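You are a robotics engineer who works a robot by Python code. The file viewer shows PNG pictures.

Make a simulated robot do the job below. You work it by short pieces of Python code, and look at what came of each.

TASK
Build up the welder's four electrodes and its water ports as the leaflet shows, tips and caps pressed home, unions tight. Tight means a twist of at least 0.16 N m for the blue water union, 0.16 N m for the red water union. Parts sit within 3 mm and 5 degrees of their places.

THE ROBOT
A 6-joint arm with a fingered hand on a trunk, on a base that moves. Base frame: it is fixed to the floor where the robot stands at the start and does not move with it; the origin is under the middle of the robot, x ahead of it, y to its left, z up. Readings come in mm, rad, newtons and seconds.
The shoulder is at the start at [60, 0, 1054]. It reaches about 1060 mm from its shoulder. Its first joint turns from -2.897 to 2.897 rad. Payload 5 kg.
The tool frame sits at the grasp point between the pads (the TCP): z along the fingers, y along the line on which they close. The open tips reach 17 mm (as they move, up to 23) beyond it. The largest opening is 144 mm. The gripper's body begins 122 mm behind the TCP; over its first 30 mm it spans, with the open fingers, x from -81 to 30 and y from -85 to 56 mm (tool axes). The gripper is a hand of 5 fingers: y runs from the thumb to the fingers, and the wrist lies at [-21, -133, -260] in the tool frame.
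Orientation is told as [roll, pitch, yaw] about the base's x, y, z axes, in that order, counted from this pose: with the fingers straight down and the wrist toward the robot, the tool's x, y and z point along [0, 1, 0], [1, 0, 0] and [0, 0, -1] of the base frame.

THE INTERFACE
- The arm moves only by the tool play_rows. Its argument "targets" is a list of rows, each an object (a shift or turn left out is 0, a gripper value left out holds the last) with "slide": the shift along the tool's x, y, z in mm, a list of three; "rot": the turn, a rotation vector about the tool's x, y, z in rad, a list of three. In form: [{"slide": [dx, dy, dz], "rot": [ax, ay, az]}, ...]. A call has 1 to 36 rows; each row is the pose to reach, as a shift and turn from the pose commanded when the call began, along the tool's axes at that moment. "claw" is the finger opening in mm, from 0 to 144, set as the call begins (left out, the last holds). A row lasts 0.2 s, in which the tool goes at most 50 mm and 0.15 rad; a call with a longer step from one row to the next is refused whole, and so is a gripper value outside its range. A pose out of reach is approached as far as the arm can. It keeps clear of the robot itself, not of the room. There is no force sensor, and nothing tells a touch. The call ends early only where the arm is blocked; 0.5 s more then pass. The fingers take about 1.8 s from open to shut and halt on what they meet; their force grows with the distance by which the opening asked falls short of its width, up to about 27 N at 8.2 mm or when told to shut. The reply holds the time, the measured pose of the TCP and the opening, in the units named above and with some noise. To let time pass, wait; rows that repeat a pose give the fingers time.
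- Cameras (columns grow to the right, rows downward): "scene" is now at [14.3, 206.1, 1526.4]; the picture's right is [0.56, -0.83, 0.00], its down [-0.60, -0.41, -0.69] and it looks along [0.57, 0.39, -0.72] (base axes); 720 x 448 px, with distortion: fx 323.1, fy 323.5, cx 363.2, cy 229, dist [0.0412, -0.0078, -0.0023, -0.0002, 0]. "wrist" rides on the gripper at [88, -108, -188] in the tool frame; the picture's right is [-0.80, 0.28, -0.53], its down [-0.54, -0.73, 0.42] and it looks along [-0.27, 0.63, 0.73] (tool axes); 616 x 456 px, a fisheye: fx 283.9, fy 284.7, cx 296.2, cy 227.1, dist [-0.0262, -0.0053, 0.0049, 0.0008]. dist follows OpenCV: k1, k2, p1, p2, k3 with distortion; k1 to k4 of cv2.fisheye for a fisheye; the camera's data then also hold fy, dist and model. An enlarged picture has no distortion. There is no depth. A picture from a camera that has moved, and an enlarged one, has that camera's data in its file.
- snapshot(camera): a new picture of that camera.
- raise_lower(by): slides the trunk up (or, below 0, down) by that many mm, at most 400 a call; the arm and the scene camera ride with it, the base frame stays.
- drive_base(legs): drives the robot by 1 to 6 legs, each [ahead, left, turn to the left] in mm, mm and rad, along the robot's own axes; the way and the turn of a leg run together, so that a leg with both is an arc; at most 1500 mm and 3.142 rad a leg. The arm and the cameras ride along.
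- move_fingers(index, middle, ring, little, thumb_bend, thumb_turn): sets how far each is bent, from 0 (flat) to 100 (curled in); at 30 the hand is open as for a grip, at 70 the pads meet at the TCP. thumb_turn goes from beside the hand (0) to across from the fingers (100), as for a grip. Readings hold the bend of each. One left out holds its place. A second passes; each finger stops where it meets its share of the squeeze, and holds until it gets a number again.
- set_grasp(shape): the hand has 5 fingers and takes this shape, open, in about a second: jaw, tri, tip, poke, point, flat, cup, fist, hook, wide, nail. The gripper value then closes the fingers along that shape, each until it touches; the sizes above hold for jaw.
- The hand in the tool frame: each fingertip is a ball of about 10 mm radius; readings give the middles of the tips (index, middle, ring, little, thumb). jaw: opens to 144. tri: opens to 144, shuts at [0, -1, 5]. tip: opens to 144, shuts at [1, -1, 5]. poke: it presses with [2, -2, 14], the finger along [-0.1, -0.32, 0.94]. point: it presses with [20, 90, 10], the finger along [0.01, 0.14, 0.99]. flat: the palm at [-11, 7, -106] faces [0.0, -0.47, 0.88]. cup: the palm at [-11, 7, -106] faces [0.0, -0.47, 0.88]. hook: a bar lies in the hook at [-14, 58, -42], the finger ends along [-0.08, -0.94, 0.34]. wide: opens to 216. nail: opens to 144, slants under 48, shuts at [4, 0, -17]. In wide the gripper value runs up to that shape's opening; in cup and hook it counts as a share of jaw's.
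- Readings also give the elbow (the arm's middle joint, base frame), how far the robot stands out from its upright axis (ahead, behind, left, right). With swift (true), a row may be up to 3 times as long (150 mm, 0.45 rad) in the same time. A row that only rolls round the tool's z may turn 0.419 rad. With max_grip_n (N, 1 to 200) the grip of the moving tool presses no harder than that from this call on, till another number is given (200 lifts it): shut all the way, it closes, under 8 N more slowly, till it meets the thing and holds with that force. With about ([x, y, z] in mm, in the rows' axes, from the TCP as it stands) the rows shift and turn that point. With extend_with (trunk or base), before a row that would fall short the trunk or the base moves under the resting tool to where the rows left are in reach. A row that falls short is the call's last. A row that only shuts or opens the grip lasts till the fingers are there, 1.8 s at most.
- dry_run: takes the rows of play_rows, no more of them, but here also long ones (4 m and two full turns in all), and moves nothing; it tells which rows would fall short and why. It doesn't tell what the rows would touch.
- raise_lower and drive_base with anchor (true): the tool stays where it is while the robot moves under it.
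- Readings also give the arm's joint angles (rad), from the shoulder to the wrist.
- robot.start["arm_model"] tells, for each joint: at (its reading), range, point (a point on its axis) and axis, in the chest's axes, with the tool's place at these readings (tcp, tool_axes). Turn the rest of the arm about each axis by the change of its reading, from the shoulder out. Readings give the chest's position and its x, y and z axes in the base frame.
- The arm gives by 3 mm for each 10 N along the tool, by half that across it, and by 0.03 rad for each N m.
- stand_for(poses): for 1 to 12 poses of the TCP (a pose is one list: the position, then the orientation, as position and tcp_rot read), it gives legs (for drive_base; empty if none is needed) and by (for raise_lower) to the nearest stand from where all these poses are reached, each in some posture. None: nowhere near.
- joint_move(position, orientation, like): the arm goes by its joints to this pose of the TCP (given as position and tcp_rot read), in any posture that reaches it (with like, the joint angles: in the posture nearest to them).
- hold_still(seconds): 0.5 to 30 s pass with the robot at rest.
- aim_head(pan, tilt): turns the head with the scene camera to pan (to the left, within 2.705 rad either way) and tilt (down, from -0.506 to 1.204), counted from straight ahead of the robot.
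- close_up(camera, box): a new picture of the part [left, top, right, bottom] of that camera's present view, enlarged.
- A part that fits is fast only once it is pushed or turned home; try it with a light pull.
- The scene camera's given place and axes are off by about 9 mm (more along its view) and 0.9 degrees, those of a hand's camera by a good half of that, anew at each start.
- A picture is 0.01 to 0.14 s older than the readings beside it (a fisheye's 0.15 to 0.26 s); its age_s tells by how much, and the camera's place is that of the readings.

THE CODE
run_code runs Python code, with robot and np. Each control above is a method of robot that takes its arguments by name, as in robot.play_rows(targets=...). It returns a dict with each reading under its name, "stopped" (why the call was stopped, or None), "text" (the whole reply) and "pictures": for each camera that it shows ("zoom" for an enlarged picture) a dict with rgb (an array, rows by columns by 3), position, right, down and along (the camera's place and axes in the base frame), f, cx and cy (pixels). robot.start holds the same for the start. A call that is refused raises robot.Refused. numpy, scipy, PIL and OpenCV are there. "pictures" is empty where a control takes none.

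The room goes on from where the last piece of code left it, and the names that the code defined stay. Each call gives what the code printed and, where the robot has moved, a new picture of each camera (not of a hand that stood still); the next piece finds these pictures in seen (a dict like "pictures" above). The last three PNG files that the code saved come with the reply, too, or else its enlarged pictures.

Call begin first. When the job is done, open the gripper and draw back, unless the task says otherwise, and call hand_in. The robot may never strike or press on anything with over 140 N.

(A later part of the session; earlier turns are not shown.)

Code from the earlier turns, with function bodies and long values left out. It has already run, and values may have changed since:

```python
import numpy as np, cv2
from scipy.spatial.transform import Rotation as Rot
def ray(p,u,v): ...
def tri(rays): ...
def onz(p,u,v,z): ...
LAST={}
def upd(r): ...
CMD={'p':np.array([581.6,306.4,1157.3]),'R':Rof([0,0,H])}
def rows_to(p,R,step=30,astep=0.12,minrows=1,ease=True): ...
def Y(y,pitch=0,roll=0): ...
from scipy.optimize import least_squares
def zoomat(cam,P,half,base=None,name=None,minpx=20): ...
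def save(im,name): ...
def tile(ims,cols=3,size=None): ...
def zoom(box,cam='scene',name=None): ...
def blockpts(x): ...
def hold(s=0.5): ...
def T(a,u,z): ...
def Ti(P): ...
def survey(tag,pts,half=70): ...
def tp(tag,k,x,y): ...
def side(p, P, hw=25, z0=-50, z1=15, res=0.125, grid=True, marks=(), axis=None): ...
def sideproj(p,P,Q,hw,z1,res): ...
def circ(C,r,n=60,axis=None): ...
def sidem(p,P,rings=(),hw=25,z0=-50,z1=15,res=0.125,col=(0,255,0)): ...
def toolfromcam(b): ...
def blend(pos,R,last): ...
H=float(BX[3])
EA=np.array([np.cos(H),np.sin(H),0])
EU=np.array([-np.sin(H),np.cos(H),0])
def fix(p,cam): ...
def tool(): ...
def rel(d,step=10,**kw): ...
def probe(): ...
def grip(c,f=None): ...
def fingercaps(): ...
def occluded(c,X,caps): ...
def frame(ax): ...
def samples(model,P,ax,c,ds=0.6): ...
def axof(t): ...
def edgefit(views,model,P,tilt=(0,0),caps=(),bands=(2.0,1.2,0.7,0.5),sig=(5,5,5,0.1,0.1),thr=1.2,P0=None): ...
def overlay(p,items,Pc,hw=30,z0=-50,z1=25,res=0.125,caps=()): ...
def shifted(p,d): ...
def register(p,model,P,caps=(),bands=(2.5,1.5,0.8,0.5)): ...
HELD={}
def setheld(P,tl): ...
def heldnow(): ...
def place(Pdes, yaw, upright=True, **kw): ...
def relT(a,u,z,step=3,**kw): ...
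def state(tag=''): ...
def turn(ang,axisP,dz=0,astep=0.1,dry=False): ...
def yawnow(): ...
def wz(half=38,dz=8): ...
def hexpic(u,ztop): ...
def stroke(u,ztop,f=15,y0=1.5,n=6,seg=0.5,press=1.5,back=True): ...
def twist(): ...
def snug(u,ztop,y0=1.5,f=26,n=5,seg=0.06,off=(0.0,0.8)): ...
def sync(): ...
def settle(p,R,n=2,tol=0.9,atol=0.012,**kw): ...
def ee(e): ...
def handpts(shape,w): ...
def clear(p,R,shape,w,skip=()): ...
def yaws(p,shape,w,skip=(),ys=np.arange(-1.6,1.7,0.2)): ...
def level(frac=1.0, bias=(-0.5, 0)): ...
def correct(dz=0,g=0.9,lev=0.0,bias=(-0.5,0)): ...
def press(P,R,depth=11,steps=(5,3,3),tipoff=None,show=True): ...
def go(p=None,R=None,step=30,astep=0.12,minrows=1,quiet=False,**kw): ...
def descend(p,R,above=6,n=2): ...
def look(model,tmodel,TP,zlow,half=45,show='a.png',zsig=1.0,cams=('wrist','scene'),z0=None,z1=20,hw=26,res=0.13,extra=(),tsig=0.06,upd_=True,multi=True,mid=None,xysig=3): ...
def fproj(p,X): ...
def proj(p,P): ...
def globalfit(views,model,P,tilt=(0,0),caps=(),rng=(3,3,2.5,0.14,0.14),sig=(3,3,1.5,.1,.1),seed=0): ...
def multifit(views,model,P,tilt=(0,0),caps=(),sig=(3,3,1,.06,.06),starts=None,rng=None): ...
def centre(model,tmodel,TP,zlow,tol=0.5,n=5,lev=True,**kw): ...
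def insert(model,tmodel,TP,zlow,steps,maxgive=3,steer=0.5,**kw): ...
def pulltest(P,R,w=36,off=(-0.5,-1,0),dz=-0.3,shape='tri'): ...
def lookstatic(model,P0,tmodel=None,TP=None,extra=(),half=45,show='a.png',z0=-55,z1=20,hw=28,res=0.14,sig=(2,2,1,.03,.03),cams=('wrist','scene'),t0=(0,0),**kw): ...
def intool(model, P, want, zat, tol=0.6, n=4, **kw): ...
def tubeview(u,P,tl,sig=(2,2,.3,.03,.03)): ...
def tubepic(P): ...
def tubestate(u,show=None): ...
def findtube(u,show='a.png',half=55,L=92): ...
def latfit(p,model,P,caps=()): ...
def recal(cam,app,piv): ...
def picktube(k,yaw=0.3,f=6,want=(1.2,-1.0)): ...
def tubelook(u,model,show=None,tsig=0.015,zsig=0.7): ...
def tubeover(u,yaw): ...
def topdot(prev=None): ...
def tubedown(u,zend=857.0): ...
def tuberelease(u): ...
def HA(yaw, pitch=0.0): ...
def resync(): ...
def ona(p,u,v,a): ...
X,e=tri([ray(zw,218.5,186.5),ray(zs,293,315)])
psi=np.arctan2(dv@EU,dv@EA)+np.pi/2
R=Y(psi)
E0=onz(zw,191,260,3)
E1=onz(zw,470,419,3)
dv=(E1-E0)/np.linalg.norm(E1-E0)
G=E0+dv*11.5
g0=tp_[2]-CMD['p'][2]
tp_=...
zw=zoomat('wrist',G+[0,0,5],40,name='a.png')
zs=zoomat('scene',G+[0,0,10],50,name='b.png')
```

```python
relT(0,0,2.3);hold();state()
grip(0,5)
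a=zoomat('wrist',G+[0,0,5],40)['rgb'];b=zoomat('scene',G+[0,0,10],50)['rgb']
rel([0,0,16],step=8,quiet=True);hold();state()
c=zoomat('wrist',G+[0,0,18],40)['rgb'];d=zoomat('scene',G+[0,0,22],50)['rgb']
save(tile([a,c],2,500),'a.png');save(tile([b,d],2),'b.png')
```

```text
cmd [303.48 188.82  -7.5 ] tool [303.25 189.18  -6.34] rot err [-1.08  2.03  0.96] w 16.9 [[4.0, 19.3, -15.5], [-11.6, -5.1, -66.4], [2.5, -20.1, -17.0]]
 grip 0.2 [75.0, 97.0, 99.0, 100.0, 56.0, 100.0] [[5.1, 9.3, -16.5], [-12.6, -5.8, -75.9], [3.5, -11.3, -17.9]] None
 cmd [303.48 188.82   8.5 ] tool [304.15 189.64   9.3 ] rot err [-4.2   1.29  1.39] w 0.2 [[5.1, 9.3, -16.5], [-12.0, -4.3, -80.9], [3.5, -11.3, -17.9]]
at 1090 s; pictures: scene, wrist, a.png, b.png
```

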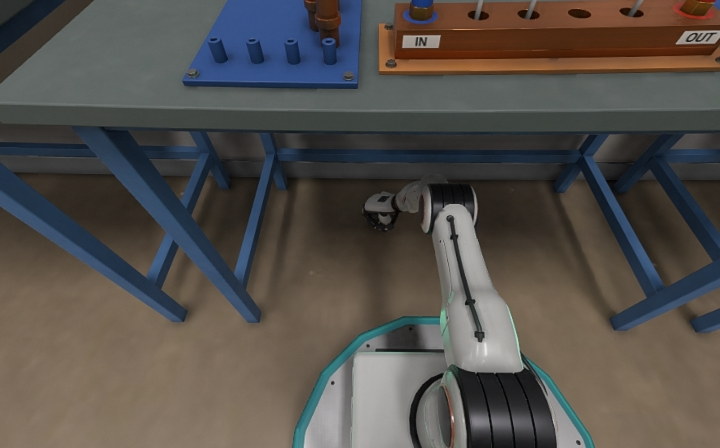

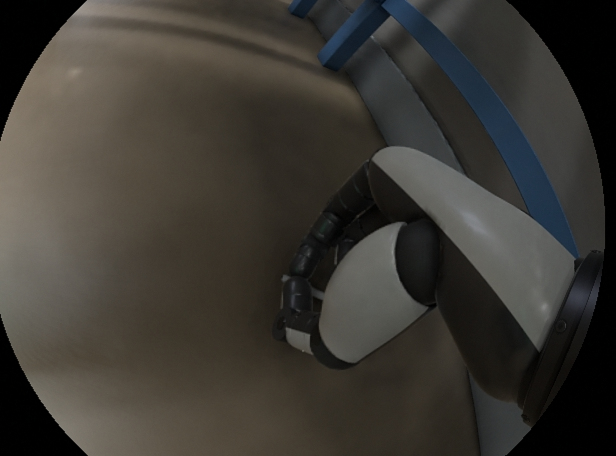

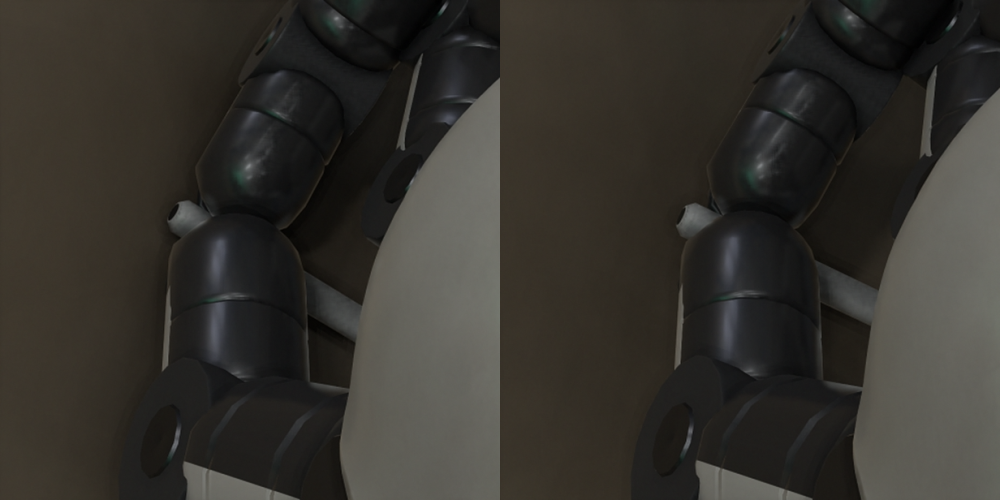

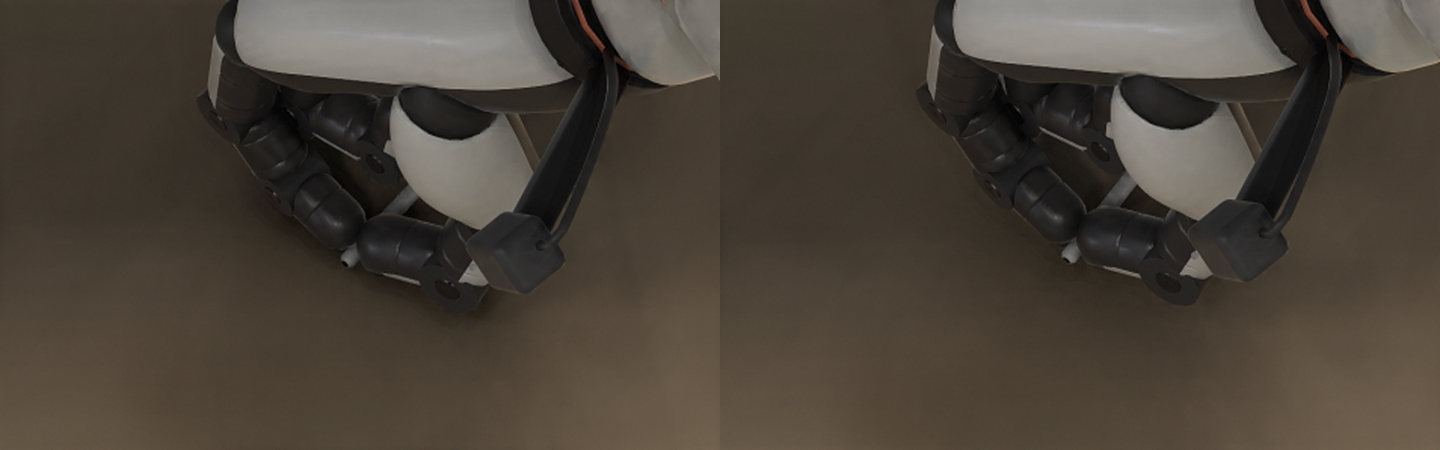

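```python
def npic(): return zoom([262,245,342,325],'wrist')['rgb']
a=npic()
rel([0,0,40],step=8,quiet=True);hold();b=npic();hold(8);c=npic();state()
save(tile([a,b,c],3,450),'a.png')
zs=zoomat('scene',CMD['p']+[0,0,10],70,name='b.png')
```

```text
cmd [303.48 188.82  48.5 ] tool [303.32 189.73  49.39] rot err [-4.48  1.67  1.51] w 0.2 [[5.0, 7.5, -17.0], [-12.3, -4.0, -80.6], [3.5, -11.3, -17.9]]
at 1100 s; pictures: scene, wrist, a.png, b.png
```

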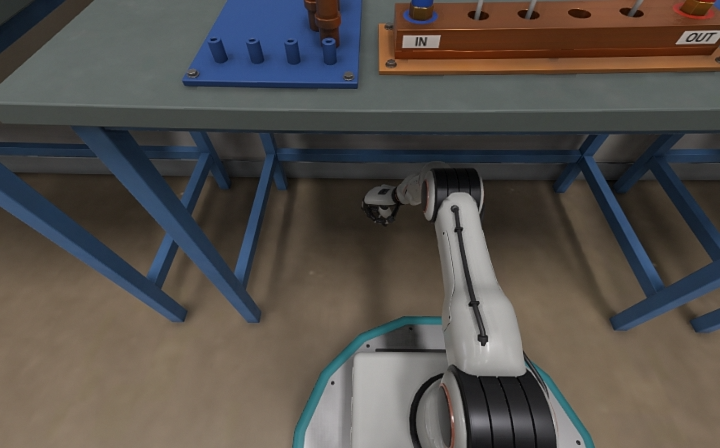

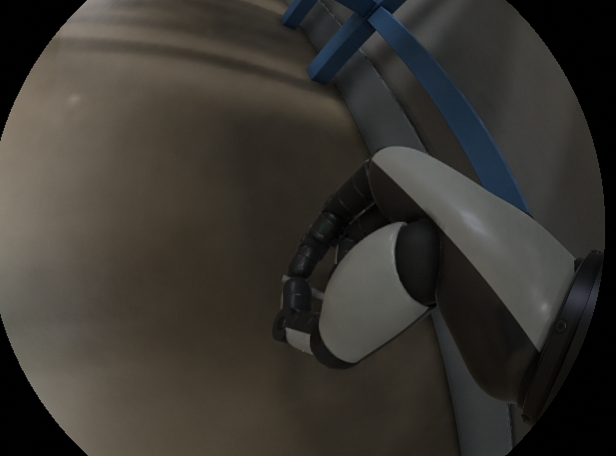

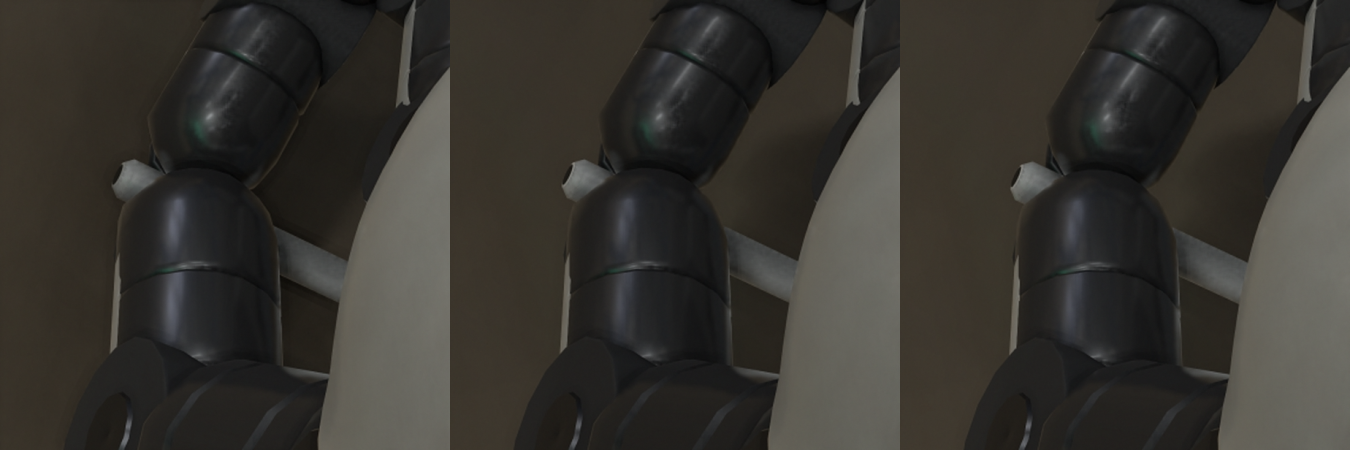

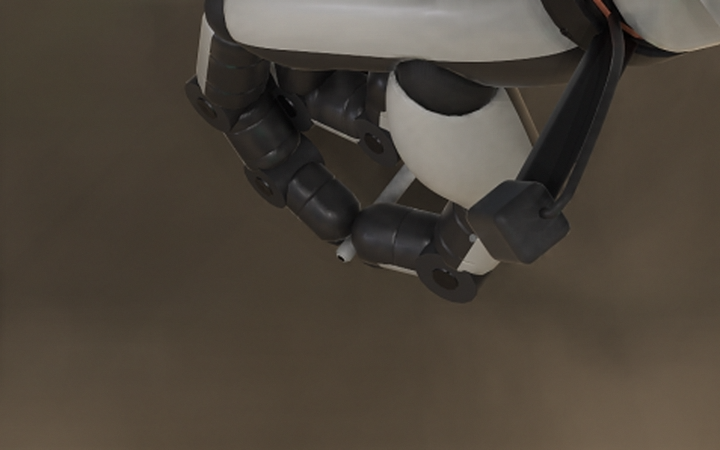

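```python
n0=c
r=upd(robot.drive_base(legs=[[-820,-60,0]]));resync();n1=npic()
rb=Ti(LAST['robot x, y, heading'][:2]+[0]);print(r['stopped'],rb,Ti(CMD['p']),LAST['fingertips'][0],LAST['fingertips'][4],LAST['t'])
save(tile([n0,n1],3,450),'a.png')
p1=T(rb[0]+720,rb[1]+60,480)
for y in (0.0,0.3,0.6):
    rows=rows_to(p1,HA(y),step=40,astep=0.15);print(y,len(rows),robot.dry_run(targets=rows)['text'].split('\n')[0])
```

```text
None [-1252.94    -6.61     0.  ] [-485.26  116.25   49.38] [5.0, 7.5, -17.0] [3.5, -11.3, -17.9] 1104.3
0.0 18 would fall short: row 14, 15, 16, 17, 18 (row 14: joint 4 at its end (1 is at the shoulder); short by 17.0 mm and 0.105 rad; another posture of the arm reaches the last pose; with extend_with the robot looks for a place from which the rows are in reach)
0.3 17 would fall short: row 15, 16, 17 (row 15: joint 4 at its end (1 is at the shoulder); short by 6.0 mm and 0.035 rad; another posture of the arm reaches the last pose; with extend_with the robot looks for a place from which the rows are in reach)
0.6 16 every row is in reach
at 1104 s; pictures: scene, wrist, a.png
```

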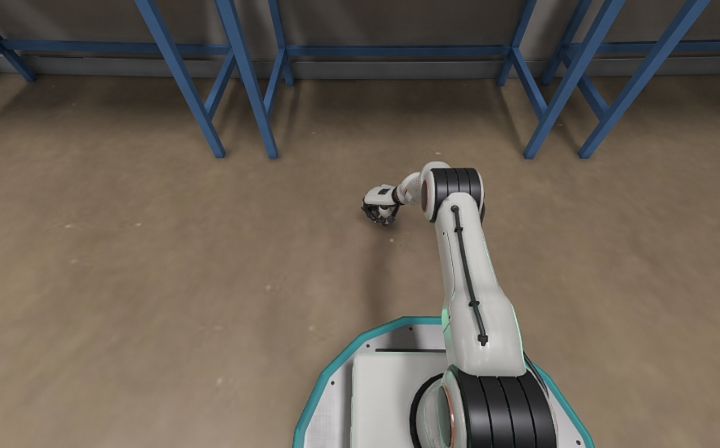

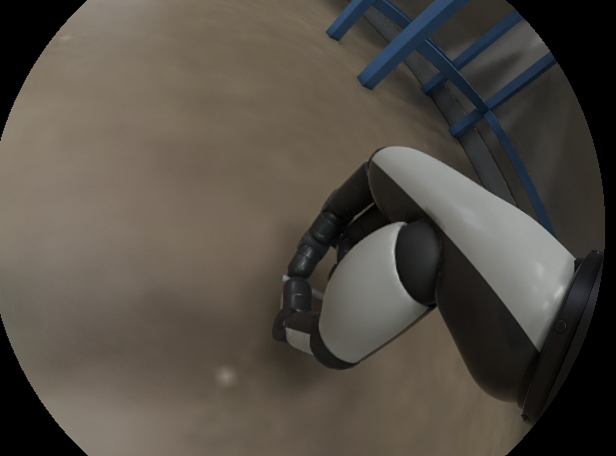

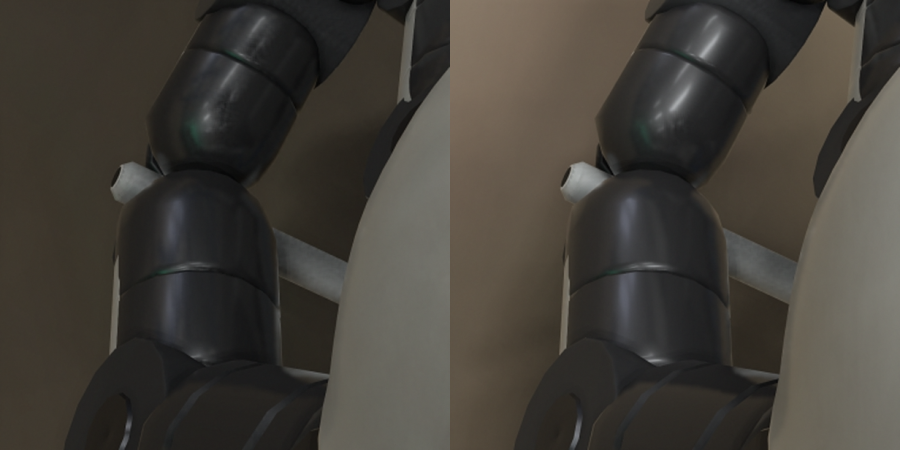

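```python
AM=robot.start['arm_model'];q0=np.array(AM['at']);PTS=np.array(AM['point']);AXS=np.array(AM['axis']);RNG=np.array(AM['range'])
def fk(q):
    p=np.array(AM['tcp'],float);R=np.array(AM['tool_axes']).T;J=[]
    pts=[PTS[i].copy() for i in range(7)]
    for i in range(6,-1,-1):
        if i==2: continue
        Q=Rot.from_rotvec(AXS[i]/np.linalg.norm(AXS[i])*(q[i]-q0[i])).as_matrix()
        p=PTS[i]+Q@(p-PTS[i]);R=Q@R
        for j in range(i+1,7): pts[j]=PTS[i]+Q@(pts[j]-PTS[i])
    return p,R,pts
IDX=[0,1,3,4,5,6]
def ik(p,R,stand,seed):
    a0,u0,hd,zc=stand;C=Rot.from_euler('z',H+hd).as_matrix();c=T(a0,u0,zc);pc=C.T@(p-c);Rc=C.T@R
    def f(x):
        q=np.zeros(7);q[IDX]=x;pp,RR,_=fk(q);return np.r_[(pp-pc)/300,Rot.from_matrix(RR@Rc.T).as_rotvec()]
    o=least_squares(f,np.array(seed)[IDX]);q=np.zeros(7);q[IDX]=o.x
    return q,np.linalg.norm(o.fun),[Ti(c+C@x) for x in fk(q)[2]]
def path(stand,poses,seed,n=8):
    q=np.array(seed);(pa,Ra)=poses[0]
    for pb,Rb in poses[1:]:
        rv=Rot.from_matrix(Rb@Ra.T).as_rotvec()
        for s in np.linspace(0,1,n+1)[1:]: q,e,pts=ik(pa+(pb-pa)*s,Rot.from_rotvec(rv*s).as_matrix()@Ra,stand,q)
        pa,Ra=pb,Rb
    return q,e,pts
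print(LAST['joint angles'],LAST['robot x, y, heading'][2]-H)
st0=(rb[0],rb[1],LAST['robot x, y, heading'][2]-H,594.5)
print(ik(CMD['p'],CMD['R'],st0,LAST['joint angles'])[:2])
for y in (0.6,0.9,1.2,1.5,1.9):
    q,e,pts=path(st0,[(CMD['p'],CMD['R']),(T(rb[0]+700,rb[1]+100,600),HA(y))],LAST['joint angles']);print(y,q,round(e,3))
qh=path(st0,[(CMD['p'],CMD['R']),(T(rb[0]+700,rb[1]+100,600),HA(0.9))],LAST['joint angles'])[0]
for stand in [(-700,250,-0.6,850),(-620,400,-0.8,850),(-560,450,-1.0,850),(-560,450,-1.0,700),(-620,400,-0.8,1054),(-520,350,-1.0,850)]:
    q,e,pts=ik(T(8,-30,940),HA(0.15),stand,qh);print(stand,q,round(e,3),'elbow',pts[3],'w',pts[5],pts[6])
```

```text
[-0.01, 1.419, 0.0, 1.054, 1.004, 0.618, -2.051] 0.0024198589501096546
(array([-0.01,  1.43,  0.  ,  1.03,  0.99,  0.62, -2.04]), np.float64(1.9898845029386424e-15))
0.6 [-0.18  0.27  0.    2.39  3.03  1.3  -2.05] 0.0
0.9 [ 0.06  0.31  0.    2.34  2.43  1.29 -1.77] 0.0
1.2 [ 0.22  0.41  0.    2.16  1.89  1.39 -1.54] 0.0
1.5 [ 0.3   0.57  0.    1.89  1.44  1.56 -1.39] 0.0
1.9 [ 0.31  0.82  0.    1.44  0.97  1.9  -1.29] 0.0
(-700, 250, -0.6, 850) [-0.22  0.18  0.    2.21  3.04  0.96 -1.93] 0.0 elbow [-556.2   178.07 1191.14] w [-269.16   62.93  918.76] [-207.56   29.59  918.72]
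(-620, 400, -0.8, 850) [-0.04  0.22  0.    2.16  2.52  0.98 -1.58] 0.0 elbow [-495.83  278.28 1187.24] w [-269.15   62.94  918.75] [-207.56   29.59  918.72]
(-560, 450, -1.0, 850) [-0.08  0.21  0.    2.17  2.31  1.04 -1.48] 0.0 elbow [-459.43  310.4  1187.82] w [-269.15   62.94  918.75] [-207.56   29.59  918.72]
(-560, 450, -1.0, 700) [-0.08 -0.01  0.    2.01  2.15  0.69 -1.02] 0.0 elbow [-506.36  371.47 1054.32] w [-269.15   62.94  918.73] [-207.56   29.59  918.72]
(-620, 400, -0.8, 1054) [-0.04  0.71  0.    2.11  2.43  1.5  -1.92] 0.0 elbow [-389.47  177.14 1296.02] w [-269.16   62.93  918.76] [-207.56   29.59  918.72]
(-520, 350, -1.0, 850) [-0.17 -0.04  0.    2.47  2.43  1.06 -1.59] 0.0 elbow [-470.33  280.53 1205.15] w [-269.15   62.94  918.75] [-207.56   29.59  918.72]
at 1104 s; pictures: none, as the robot has not moved
```

```python
p1=T(rb[0]+680,rb[1]+200,680)
rows=rows_to(p1,HA(1.3),step=25,astep=0.07);print(len(rows),robot.dry_run(targets=rows[:36])['text'].split('\n')[0])
go(p1,HA(1.3),step=25,astep=0.07,quiet=True);resync()
upd(robot.aim_head(pan=0.05,tilt=0.6))
n2=npic();save(tile([n1,n2],3,450),'a.png')
zs=zoomat('scene',CMD['p']-[0,0,25],90,name='b.png');print(LAST['joint angles'],LAST['fingertips'])
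```

```text
27 every row is in reach
[0.033, 0.206, 0.0, 2.187, 1.974, 1.192, -1.367] [[5.0, 7.5, -17.0], [-12.3, -4.0, -80.6], [-35.9, -6.6, -90.6], [-52.0, -8.4, -97.3], [3.5, -11.3, -17.9]]
at 1112 s; pictures: scene, wrist, a.png, b.png
```

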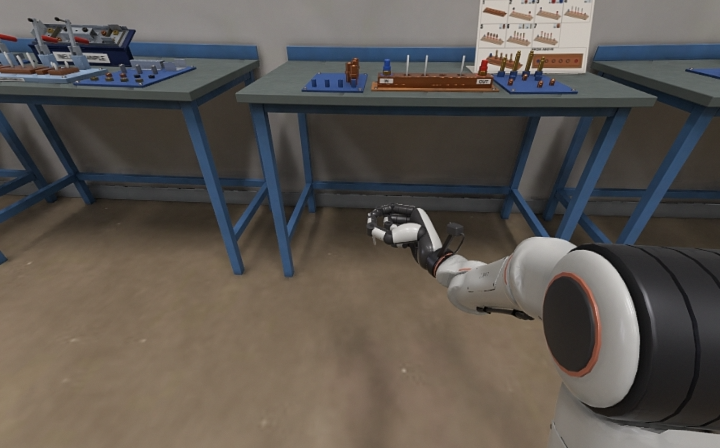

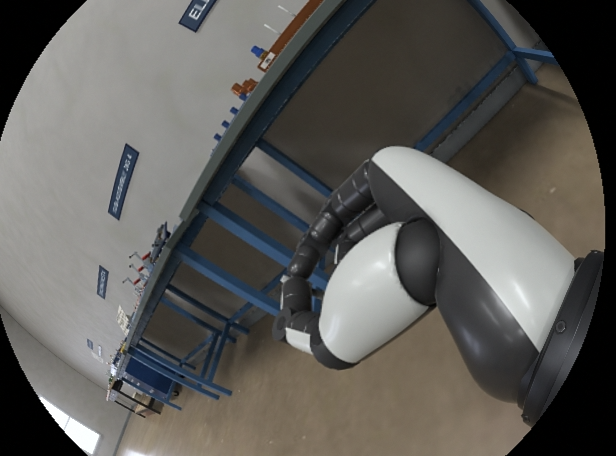

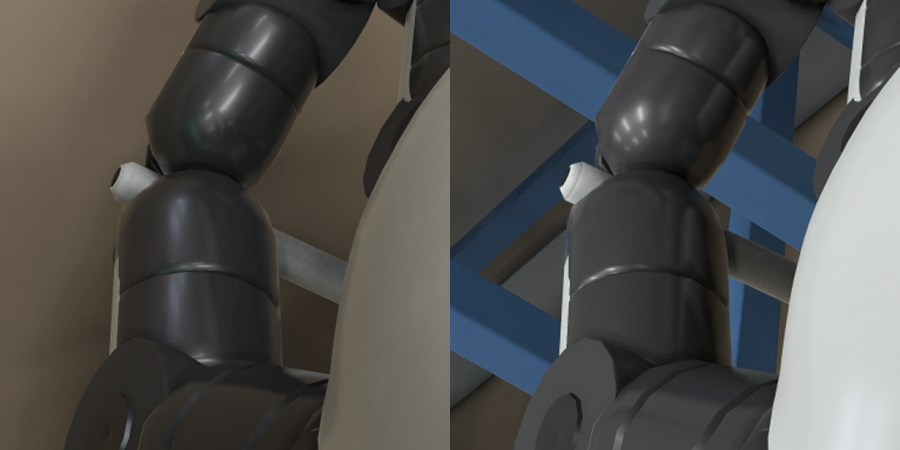

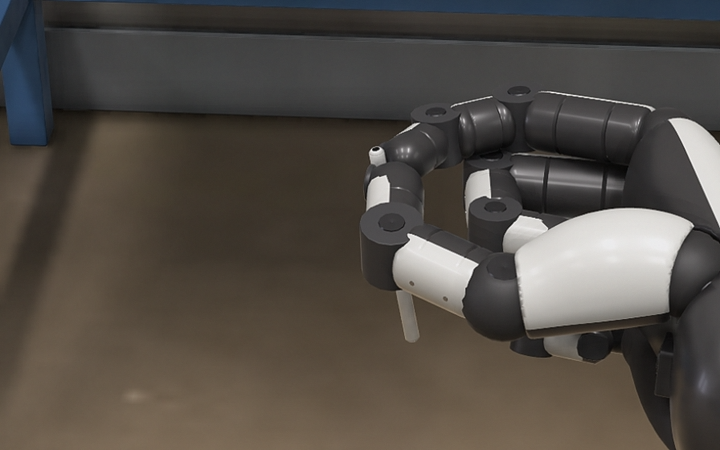

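```python
IH=[]
def grab():
    hold();tp_,tR=tool();z=zoomat('scene',tp_+tR@[-25,0,-10],62);IH.append((z,tp_,tR));return z['rgb']
pc=T(rb[0]+560,rb[1]+200,950)
for y in (1.3,1.6,2.1,2.5): 
    q,e,_=path(st0,[(CMD['p'],CMD['R']),(pc,HA(y))],LAST['joint angles']);print(y,q,round(e,3))
go(pc,HA(1.57),step=25,astep=0.07,quiet=True);upd(robot.aim_head(pan=0.1,tilt=0.3));ims=[grab()]
tp_,tR=tool();z=zoomat('scene',tp_+tR@[-20,0,-110],170)
g=np.arange(0,1,1.0);xs=np.arange(60,-130,-0.5);zs_=np.arange(30,-330,-0.5)
Q=tp_+xs[:,None,None]*tR[:,0]+zs_[None,:,None]*tR[:,2];uv=proj(z,Q.reshape(-1,3)).reshape(len(xs),len(zs_),2).astype(np.float32)
im=cv2.remap(z['rgb'],uv[...,0],uv[...,1],cv2.INTER_CUBIC)
for x in range(40,-121,-20): cv2.line(im,(0,int((60-x)*2)),(20,int((60-x)*2)),(255,255,0),1);cv2.putText(im,str(x),(22,int((60-x)*2)+4),0,0.4,(255,255,0),1)
for zz in range(0,-321,-40): cv2.line(im,(int((30-zz)*2),365),(int((30-zz)*2),380),(255,255,0),1);cv2.putText(im,str(zz),(int((30-zz)*2)-12,360),0,0.4,(255,255,0),1)
save(im,'b.png');print('cam in tool',tR.T@(z['position']-tp_))
for y in (2.1,2.5):
    go(pc,HA(y),astep=0.07,quiet=True);ims.append(grab())
go(pc,HA(1.05),astep=0.07,quiet=True);ims.append(grab())
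save(tile(ims,2),'a.png')
```

```text
1.3 [ 0.05 -0.42  0.    2.1   1.48  0.83 -0.38] 0.0
1.6 [ 0.17 -0.2   0.    1.91  1.27  1.33 -0.53] 0.0
2.1 [ 0.18  0.21  0.    1.46  0.9   2.   -0.76] 0.0
2.5 [ 0.1   0.57  0.    0.96  0.56  2.55 -0.98] 0.0
cam in tool [ 173.49 -528.11  -28.59]
at 1127 s; pictures: scene, wrist, b.png, a.png
```

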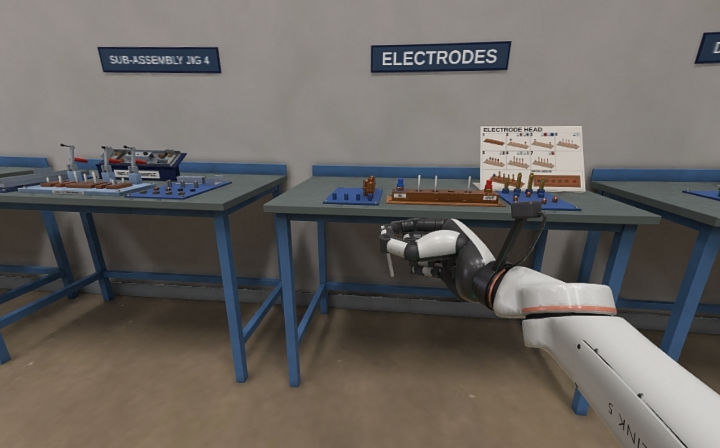

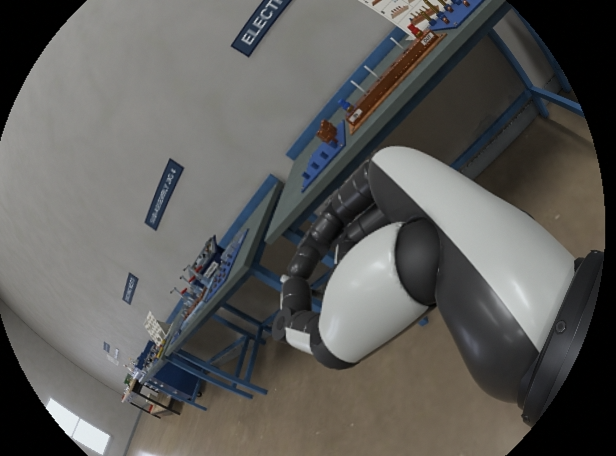

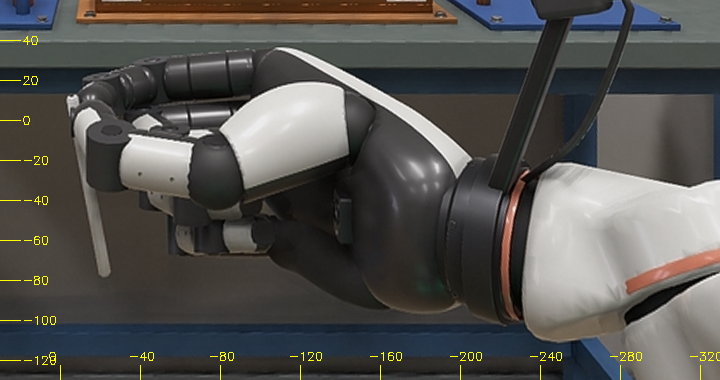

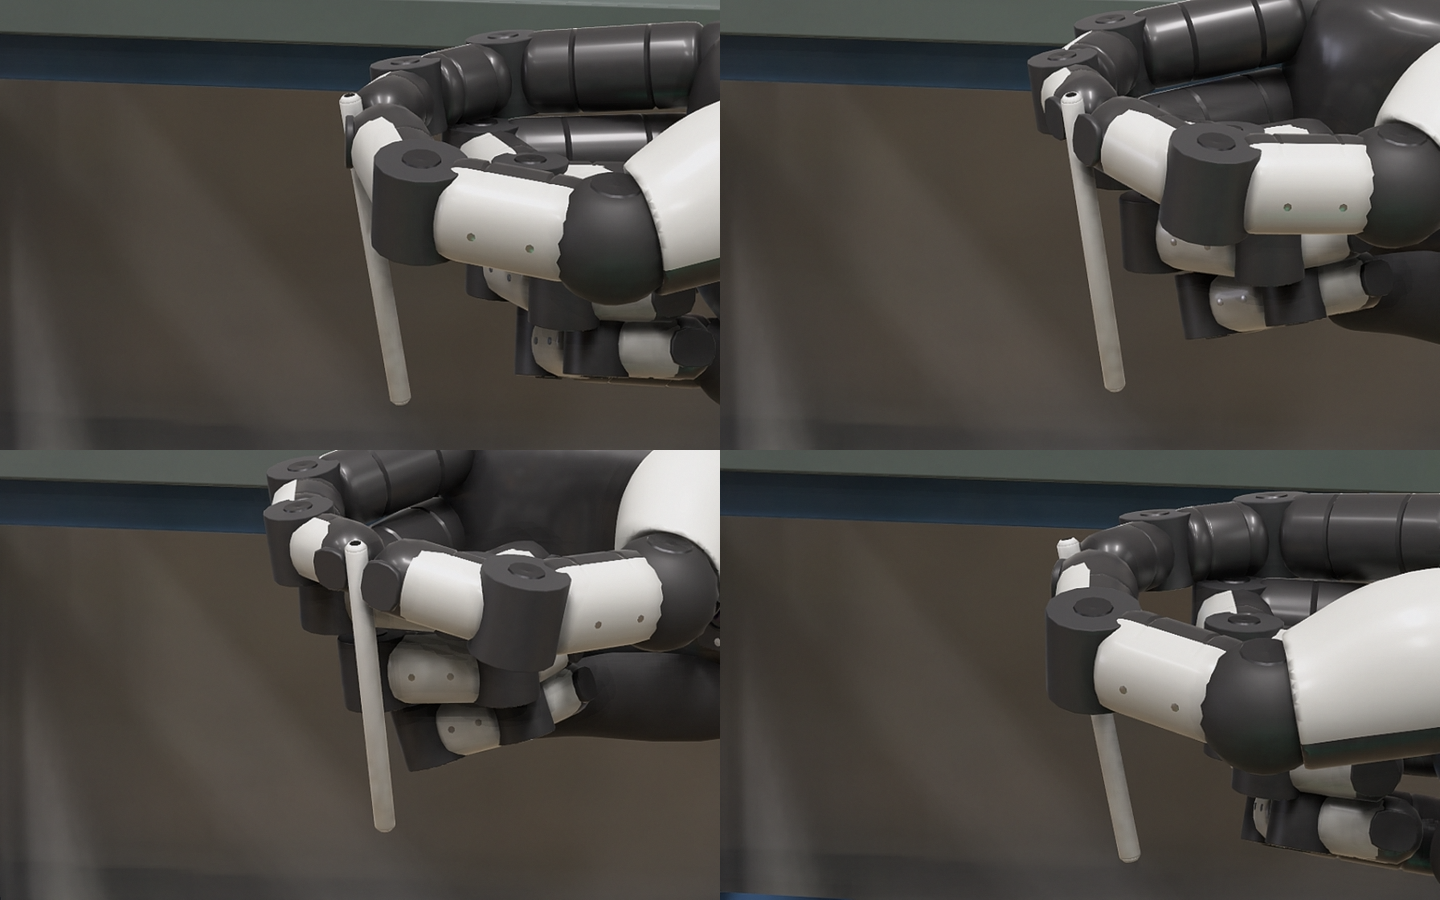

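```python
tops=[(350.5,96),(351.5,95.5),(356,93),(348,91)];feet=[(400.5,401.5),(395,388),(385,379),(410,409)]
def resid(x):
    o=[]
    for (z,tp_,tR),a,b in zip(IH,tops,feet):
        q=shifted(z,x[6]*z['right']+x[7]*z['down'])
        o+=list((proj(q,tp_+tR@x[:3])[0]-a)*0.28)+list((proj(q,tp_+tR@x[3:6])[0]-b)*0.28)
    zw=ZWN;o+=list((proj(zw,TWN[0]+TWN[1]@x[:3])[0]-np.array([566-450,181])*616/450)*0.12*2)
    o+=[(np.linalg.norm(x[:3]-x[3:6])-92)*0.5,x[6]/5,x[7]/5]
    return o
ZWN=zoom([262,245,342,325],'wrist');TWN=tool()
o=least_squares(resid,[15,-1,-7,-76,5,-22,0,0]);print(o.x,np.round(o.fun,1))
d=o.x[:3]-o.x[3:6];print(np.linalg.norm(d));HELD['p']=o.x[:3].copy();HELD['ax']=d/np.linalg.norm(d);print(HELD)
def poseA(foot,psi,pitch=0.0,roll=0.0):
    R=HA(psi,pitch);R=Rot.from_rotvec(R[:,2]*roll).as_matrix()@R
    return np.array(foot)-R@(HELD['p']-92*HELD['ax']),R
p,R=poseA(T(-46,270.3,870),0.7);print(Ti(p),R@HELD['ax'])
for stand in [(-738,540,-0.6,700),(-720,520,-0.6,750),(-760,560,-0.6,700)]:
    for dz in (0,120):
        q,e,pts=ik(p+[0,0,dz],R,stand,LAST['joint angles']);print(stand,dz,q,round(e,3),'elbow',pts[3],'w',pts[5],pts[6])
save(tile([n2,npic()],3,450),'a.png')
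```

```text
[ 13.88  -2.39  -6.55 -77.11   1.34 -24.98   0.85  -0.45] [-0.9 -0.9  1.6 -0.4  0.5 -0.2  0.7  0.1  0.8  0.8 -0.6  0.8 -0.5  0.4 -1.4 -0.8  0.3 -0.5  0.5  0.2 -0.1]
92.9137359433492
{'p': array([13.88, -2.39, -6.55]), 'ax': array([ 0.98, -0.04,  0.2 ])}
[-27.87 287.27 946.22] [0.09 0.18 0.98]
(-738, 540, -0.6, 700) 0 [ 0.05  0.11  0.    1.86  1.76  0.92 -0.82] 0.0 elbow [-626.63  458.95 1047.41] w [-312.73  221.65  924.95] [-242.79  225.4   924.94]
(-738, 540, -0.6, 700) 120 [ 0.05  0.06  0.    1.62  1.48  0.82 -0.38] 0.0 elbow [-641.43  470.15 1051.08] w [-312.73  221.64 1044.93] [-242.79  225.4  1044.94]
(-720, 520, -0.6, 750) 0 [ 0.04  0.09  0.    2.01  1.86  0.98 -1.01] 0.0 elbow [-613.35  443.54 1098.82] w [-312.73  221.64  924.95] [-242.79  225.4   924.94]
(-720, 520, -0.6, 750) 120 [ 0.04 -0.    0.    1.81  1.63  0.84 -0.59] 0.0 elbow [-640.86  463.86 1104.13] w [-312.73  221.64 1044.94] [-242.79  225.4  1044.94]
(-760, 560, -0.6, 700) 0 [ 0.05  0.19  0.    1.76  1.74  0.92 -0.79] 0.0 elbow [-627.11  461.96 1040.08] w [-312.73  221.65  924.95] [-242.79  225.4   924.94]
(-760, 560, -0.6, 700) 120 [ 0.05  0.14  0.    1.52  1.46  0.83 -0.36] 0.0 elbow [-640.14  471.93 1044.75] w [-312.73  221.64 1044.93] [-242.79  225.4  1044.94]
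at 1127 s; pictures: a.png
```

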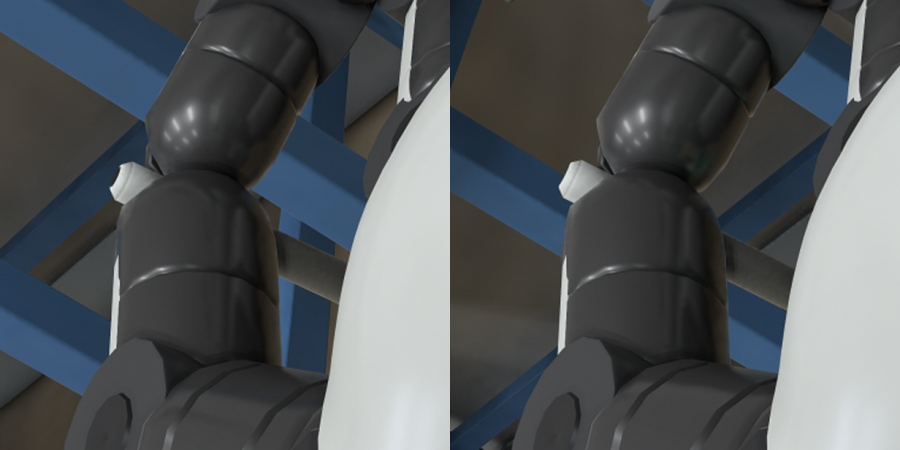

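```python
r=upd(robot.raise_lower(by=106))
r=upd(robot.drive_base(legs=[[520,555,0],[0,0,-0.6]]));resync()
rb=Ti(LAST['robot x, y, heading'][:2]+[0]);print(r['stopped'],rb,LAST['robot x, y, heading'][2]-H,Ti(CMD['p']))
upd(robot.aim_head(pan=0.0,tilt=0.5))
p,R=poseA(T(-46,270.3,965),0.7)
print(robot.dry_run(targets=rows_to(p,R))['text'].split('\n')[0])
go(p,R,step=20,astep=0.07,quiet=True);resync()
save(tile([n2,npic()],3,450),'a.png')
zs=zoomat('scene',T(-46,270,930),90,name='b.png')
```

```text
None [-741.49  554.63    0.  ] -0.5845801410498903 [-162.96  418.19 1056.77]
every row is in reach
at 1140 s; pictures: scene, wrist, a.png, b.png
```

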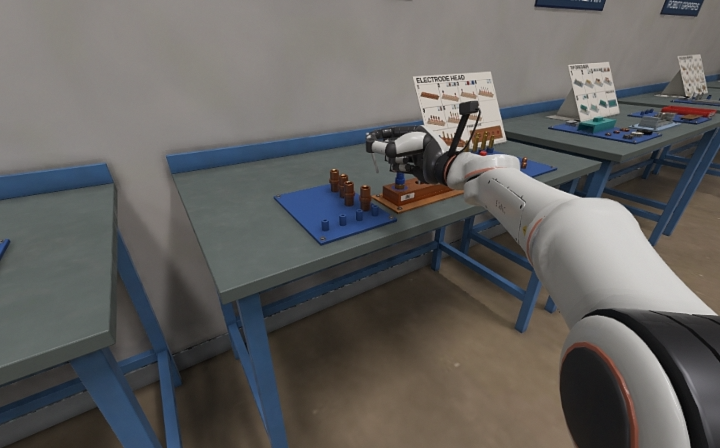

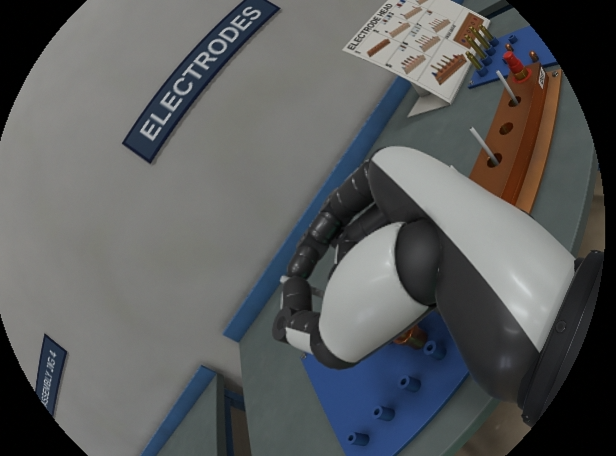

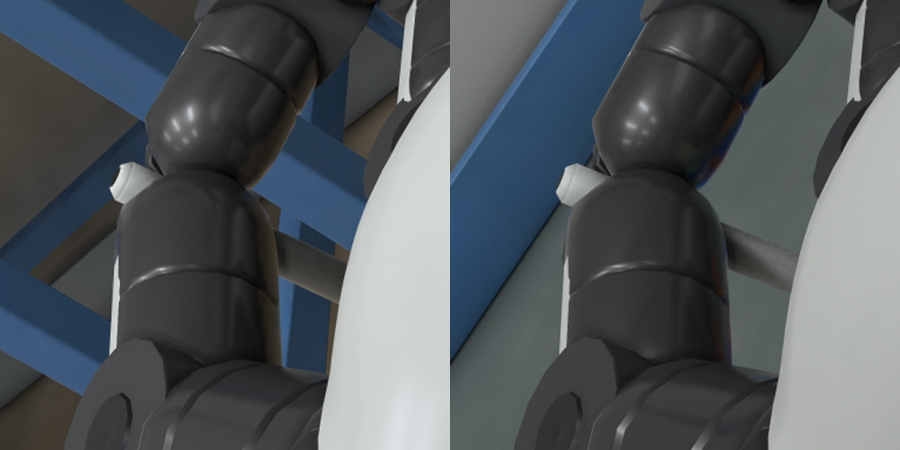

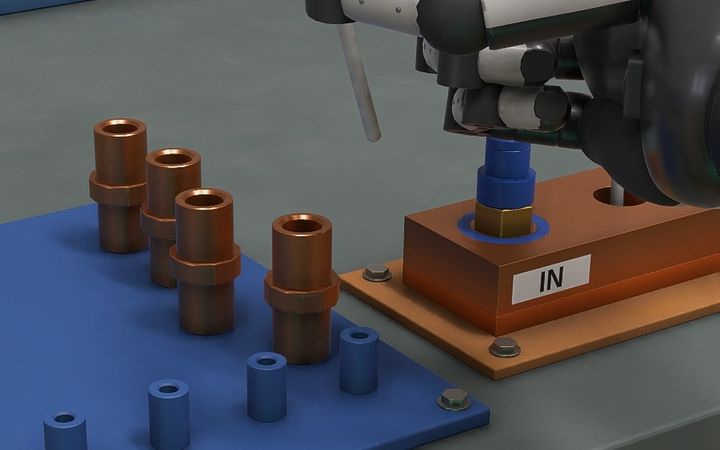

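```python
M_CUP=[('rim',7.9,0,0,180),('rim',4.5,0,0,180),('cyl',8,-25,-1)]
CUP=T(-46.3,270.3,882)
zc_s=zoomat('scene',CUP,35);zc_w=zoomat('wrist',CUP,35)
for z in (zc_s,zc_w):
    r=globalfit([z],M_CUP,CUP,rng=(6,6,.01,1e-4,1e-4),sig=(9,9,1,1,1));print(Ti(r[0]),r[2:])
r=globalfit([zc_s,zc_w],M_CUP,CUP,rng=(5,5,4,1e-4,1e-4),sig=(9,9,9,1,1));print('both',Ti(r[0]),r[2:])
save(tile([overlay(z,[(M_CUP,r[0],(0,0),(0,255,0))],CUP,hw=18,z0=-35,z1=12,res=0.1) for z in (zc_s,zc_w)]),'a.png')
CUPm=r[0]
def fittube():
    P0,t0=heldnow();zs=zoomat('scene',P0-[0,0,55],58);zw=zoom([262,245,342,325],'wrist')
    tp_,tR=tool()
    best=globalfit([zs],[('cyl',3,-89,-58),('rim',2.2,-92,0,70),('rim',1.5,0,0,180)],P0,t0,rng=(3,3,1.5,.1,.1),sig=(2,2,1,.08,.08))
    return zs,zw,best
zs,zw,best=fittube();print(Ti(best[0]),np.degrees(best[1]),best[2:],Ti(heldnow()[0]),np.degrees(heldnow()[1]))
save(zs['rgb'],'b.png');save(zw['rgb'],'c.png')
```

```text
[-46.9  269.94 881.99] (np.float64(48.77963852281892), 106)
[-45.77 271.89 882.  ] (np.float64(54.342988939171974), 106)
both [-49.13 271.52 883.28] (np.float64(77.54088233364294), 212)
[ -33.01  284.94 1053.55] [ 9.47 12.54] (np.float64(48.73973163876418), 84) [ -32.24  285.51 1054.18] [7.29 9.35]
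at 1140 s; pictures: a.png, b.png, c.png
```

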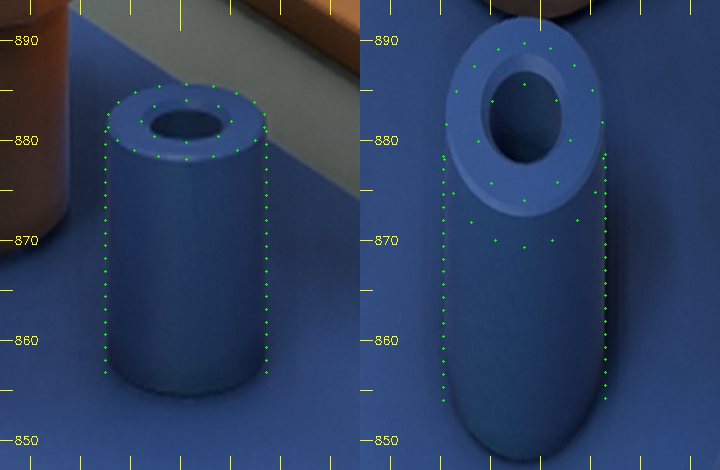

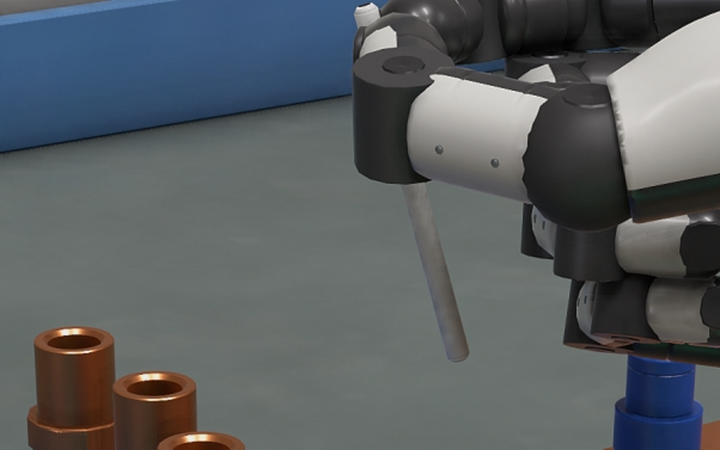

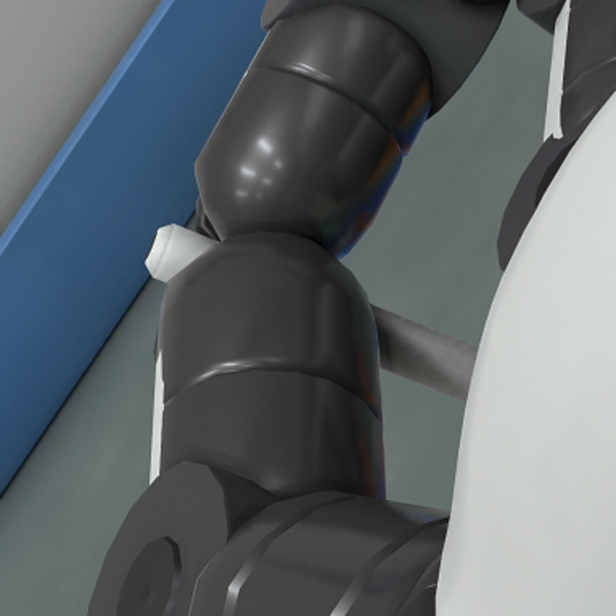

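```python
M_CUP=[('rim',7.9,0,0,180),('rim',4.5,0,0,180),('cyl',8,-25,-1)]
def linedist(p,uv,A,B):
    a,b=proj(p,[A,B]);t=(b-a)/np.linalg.norm(b-a);return (np.array(uv)-a)@np.array([-t[1],t[0]])
tp_,tR=tool()
def resid(x):
    A=tp_+tR@x[:3];B=tp_+tR@x[3:6];q=shifted(zs,x[6]*zs['right']+x[7]*zs['down'])
    return np.r_[(proj(q,A)[0]-[367,9])*.27,(proj(q,B)[0]-[457,358])*.27,(proj(zw,A)[0]-[152,250])*.2,linedist(zw,[425,356],A,B)*.2,linedist(zw,[185,256],A,B)*.1,(np.linalg.norm(x[:3]-x[3:6])-92),x[6:]/2,(x[:3]-HELD['p'])/1.0,(x[4]-1.3)/1.5]
o=least_squares(resid,np.r_[HELD['p'],-75,1,-31,0,0]);print(o.x,np.round(o.fun,1))
d=o.x[:3]-o.x[3:6];HELD['p']=o.x[:3].copy();HELD['ax']=d/np.linalg.norm(d)
PSI=0.6
p,R=poseA(CUP+[0,0,22],PSI,pitch=-0.12,roll=0);print(np.degrees(R@HELD['ax']),R[:,2])
```

```text
[ 14.2   -2.93  -6.32 -74.14   1.4  -29.91  -1.48  -1.41] [-0.3 -0.8  0.   0.5  0.5 -0.1  0.3 -0.5 -0.5 -0.7 -0.7  0.3 -0.5  0.2  0.1]
[ 3.6   7.69 56.66] [0.69 0.72 0.12]
at 1140 s; pictures: none, as the robot has not moved
```

```python
settle(p,R,n=1,step=15,astep=0.05)
def cuplook(name='a.png'):
    P0,t0=heldnow();F=P0-92*axof(t0)
    z=zoomat('scene',(F+CUP)/2+[0,0,8],32)
    r=globalfit([z],M_CUP,CUP,rng=(3,3,.01,1e-4,1e-4),sig=(9,9,1,1,1));z=shifted(z,CUP-r[0])
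    MF=[('cyl',3,2,30),('rim',2.2,0,0,70)]
    f=globalfit([z],MF,F,t0,rng=(4,4,.01,.07,.07),sig=(4,4,1,.1,.1))
    print('cup reg',ee(r[0]-CUP),'foot pred',ee(F-CUP),'seen (z as predicted)',ee(f[0]-CUP),'tilt',np.degrees(t0),np.degrees(f[1]),f[2:])
    save(overlay(z,[(M_CUP,CUP,(0,0),(255,255,0)),(MF,f[0],f[1],(0,255,0))],CUP,hw=30,z0=-20,z1=max(30,F[2]-CUP[2]+25),res=0.1),name)
    zw=zoomat('wrist',T(-46.3,337,882),60);o=[]
    for u in (315.0,359.9):
        r=globalfit([zw],M_CUP,T(-46.3,u,882),rng=(4,4,.01,1e-4,1e-4),sig=(9,9,1,1,1));o.append((ee(r[0]-T(-46.3,u,882))[:2],round(r[2])))
    print('wrist sees cups off by',o)
    return F,f,z
F,f,z=cuplook()
zoomat('scene',CUP+[-30,-60,10],110,name='b.png');
```

```text
settled 1 [-30.31 282.96 982.19] err [ 0.37  0.39 -0.55] [3.31 1.09 4.15] w 0.2
cup reg [-0.52 -0.46 -0.01] foot pred [-0.47 -0.5  22.59] seen (z as predicted) [-2.21  0.21 22.58] tilt [5.17 7.04] [5.11 7.34] (np.float64(39.558294701633805), 74)
wrist sees cups off by [(array([1.53, 1.17]), 53), (array([1.61, 1.6 ]), 56)]
at 1143 s; pictures: scene, wrist, a.png, b.png
```

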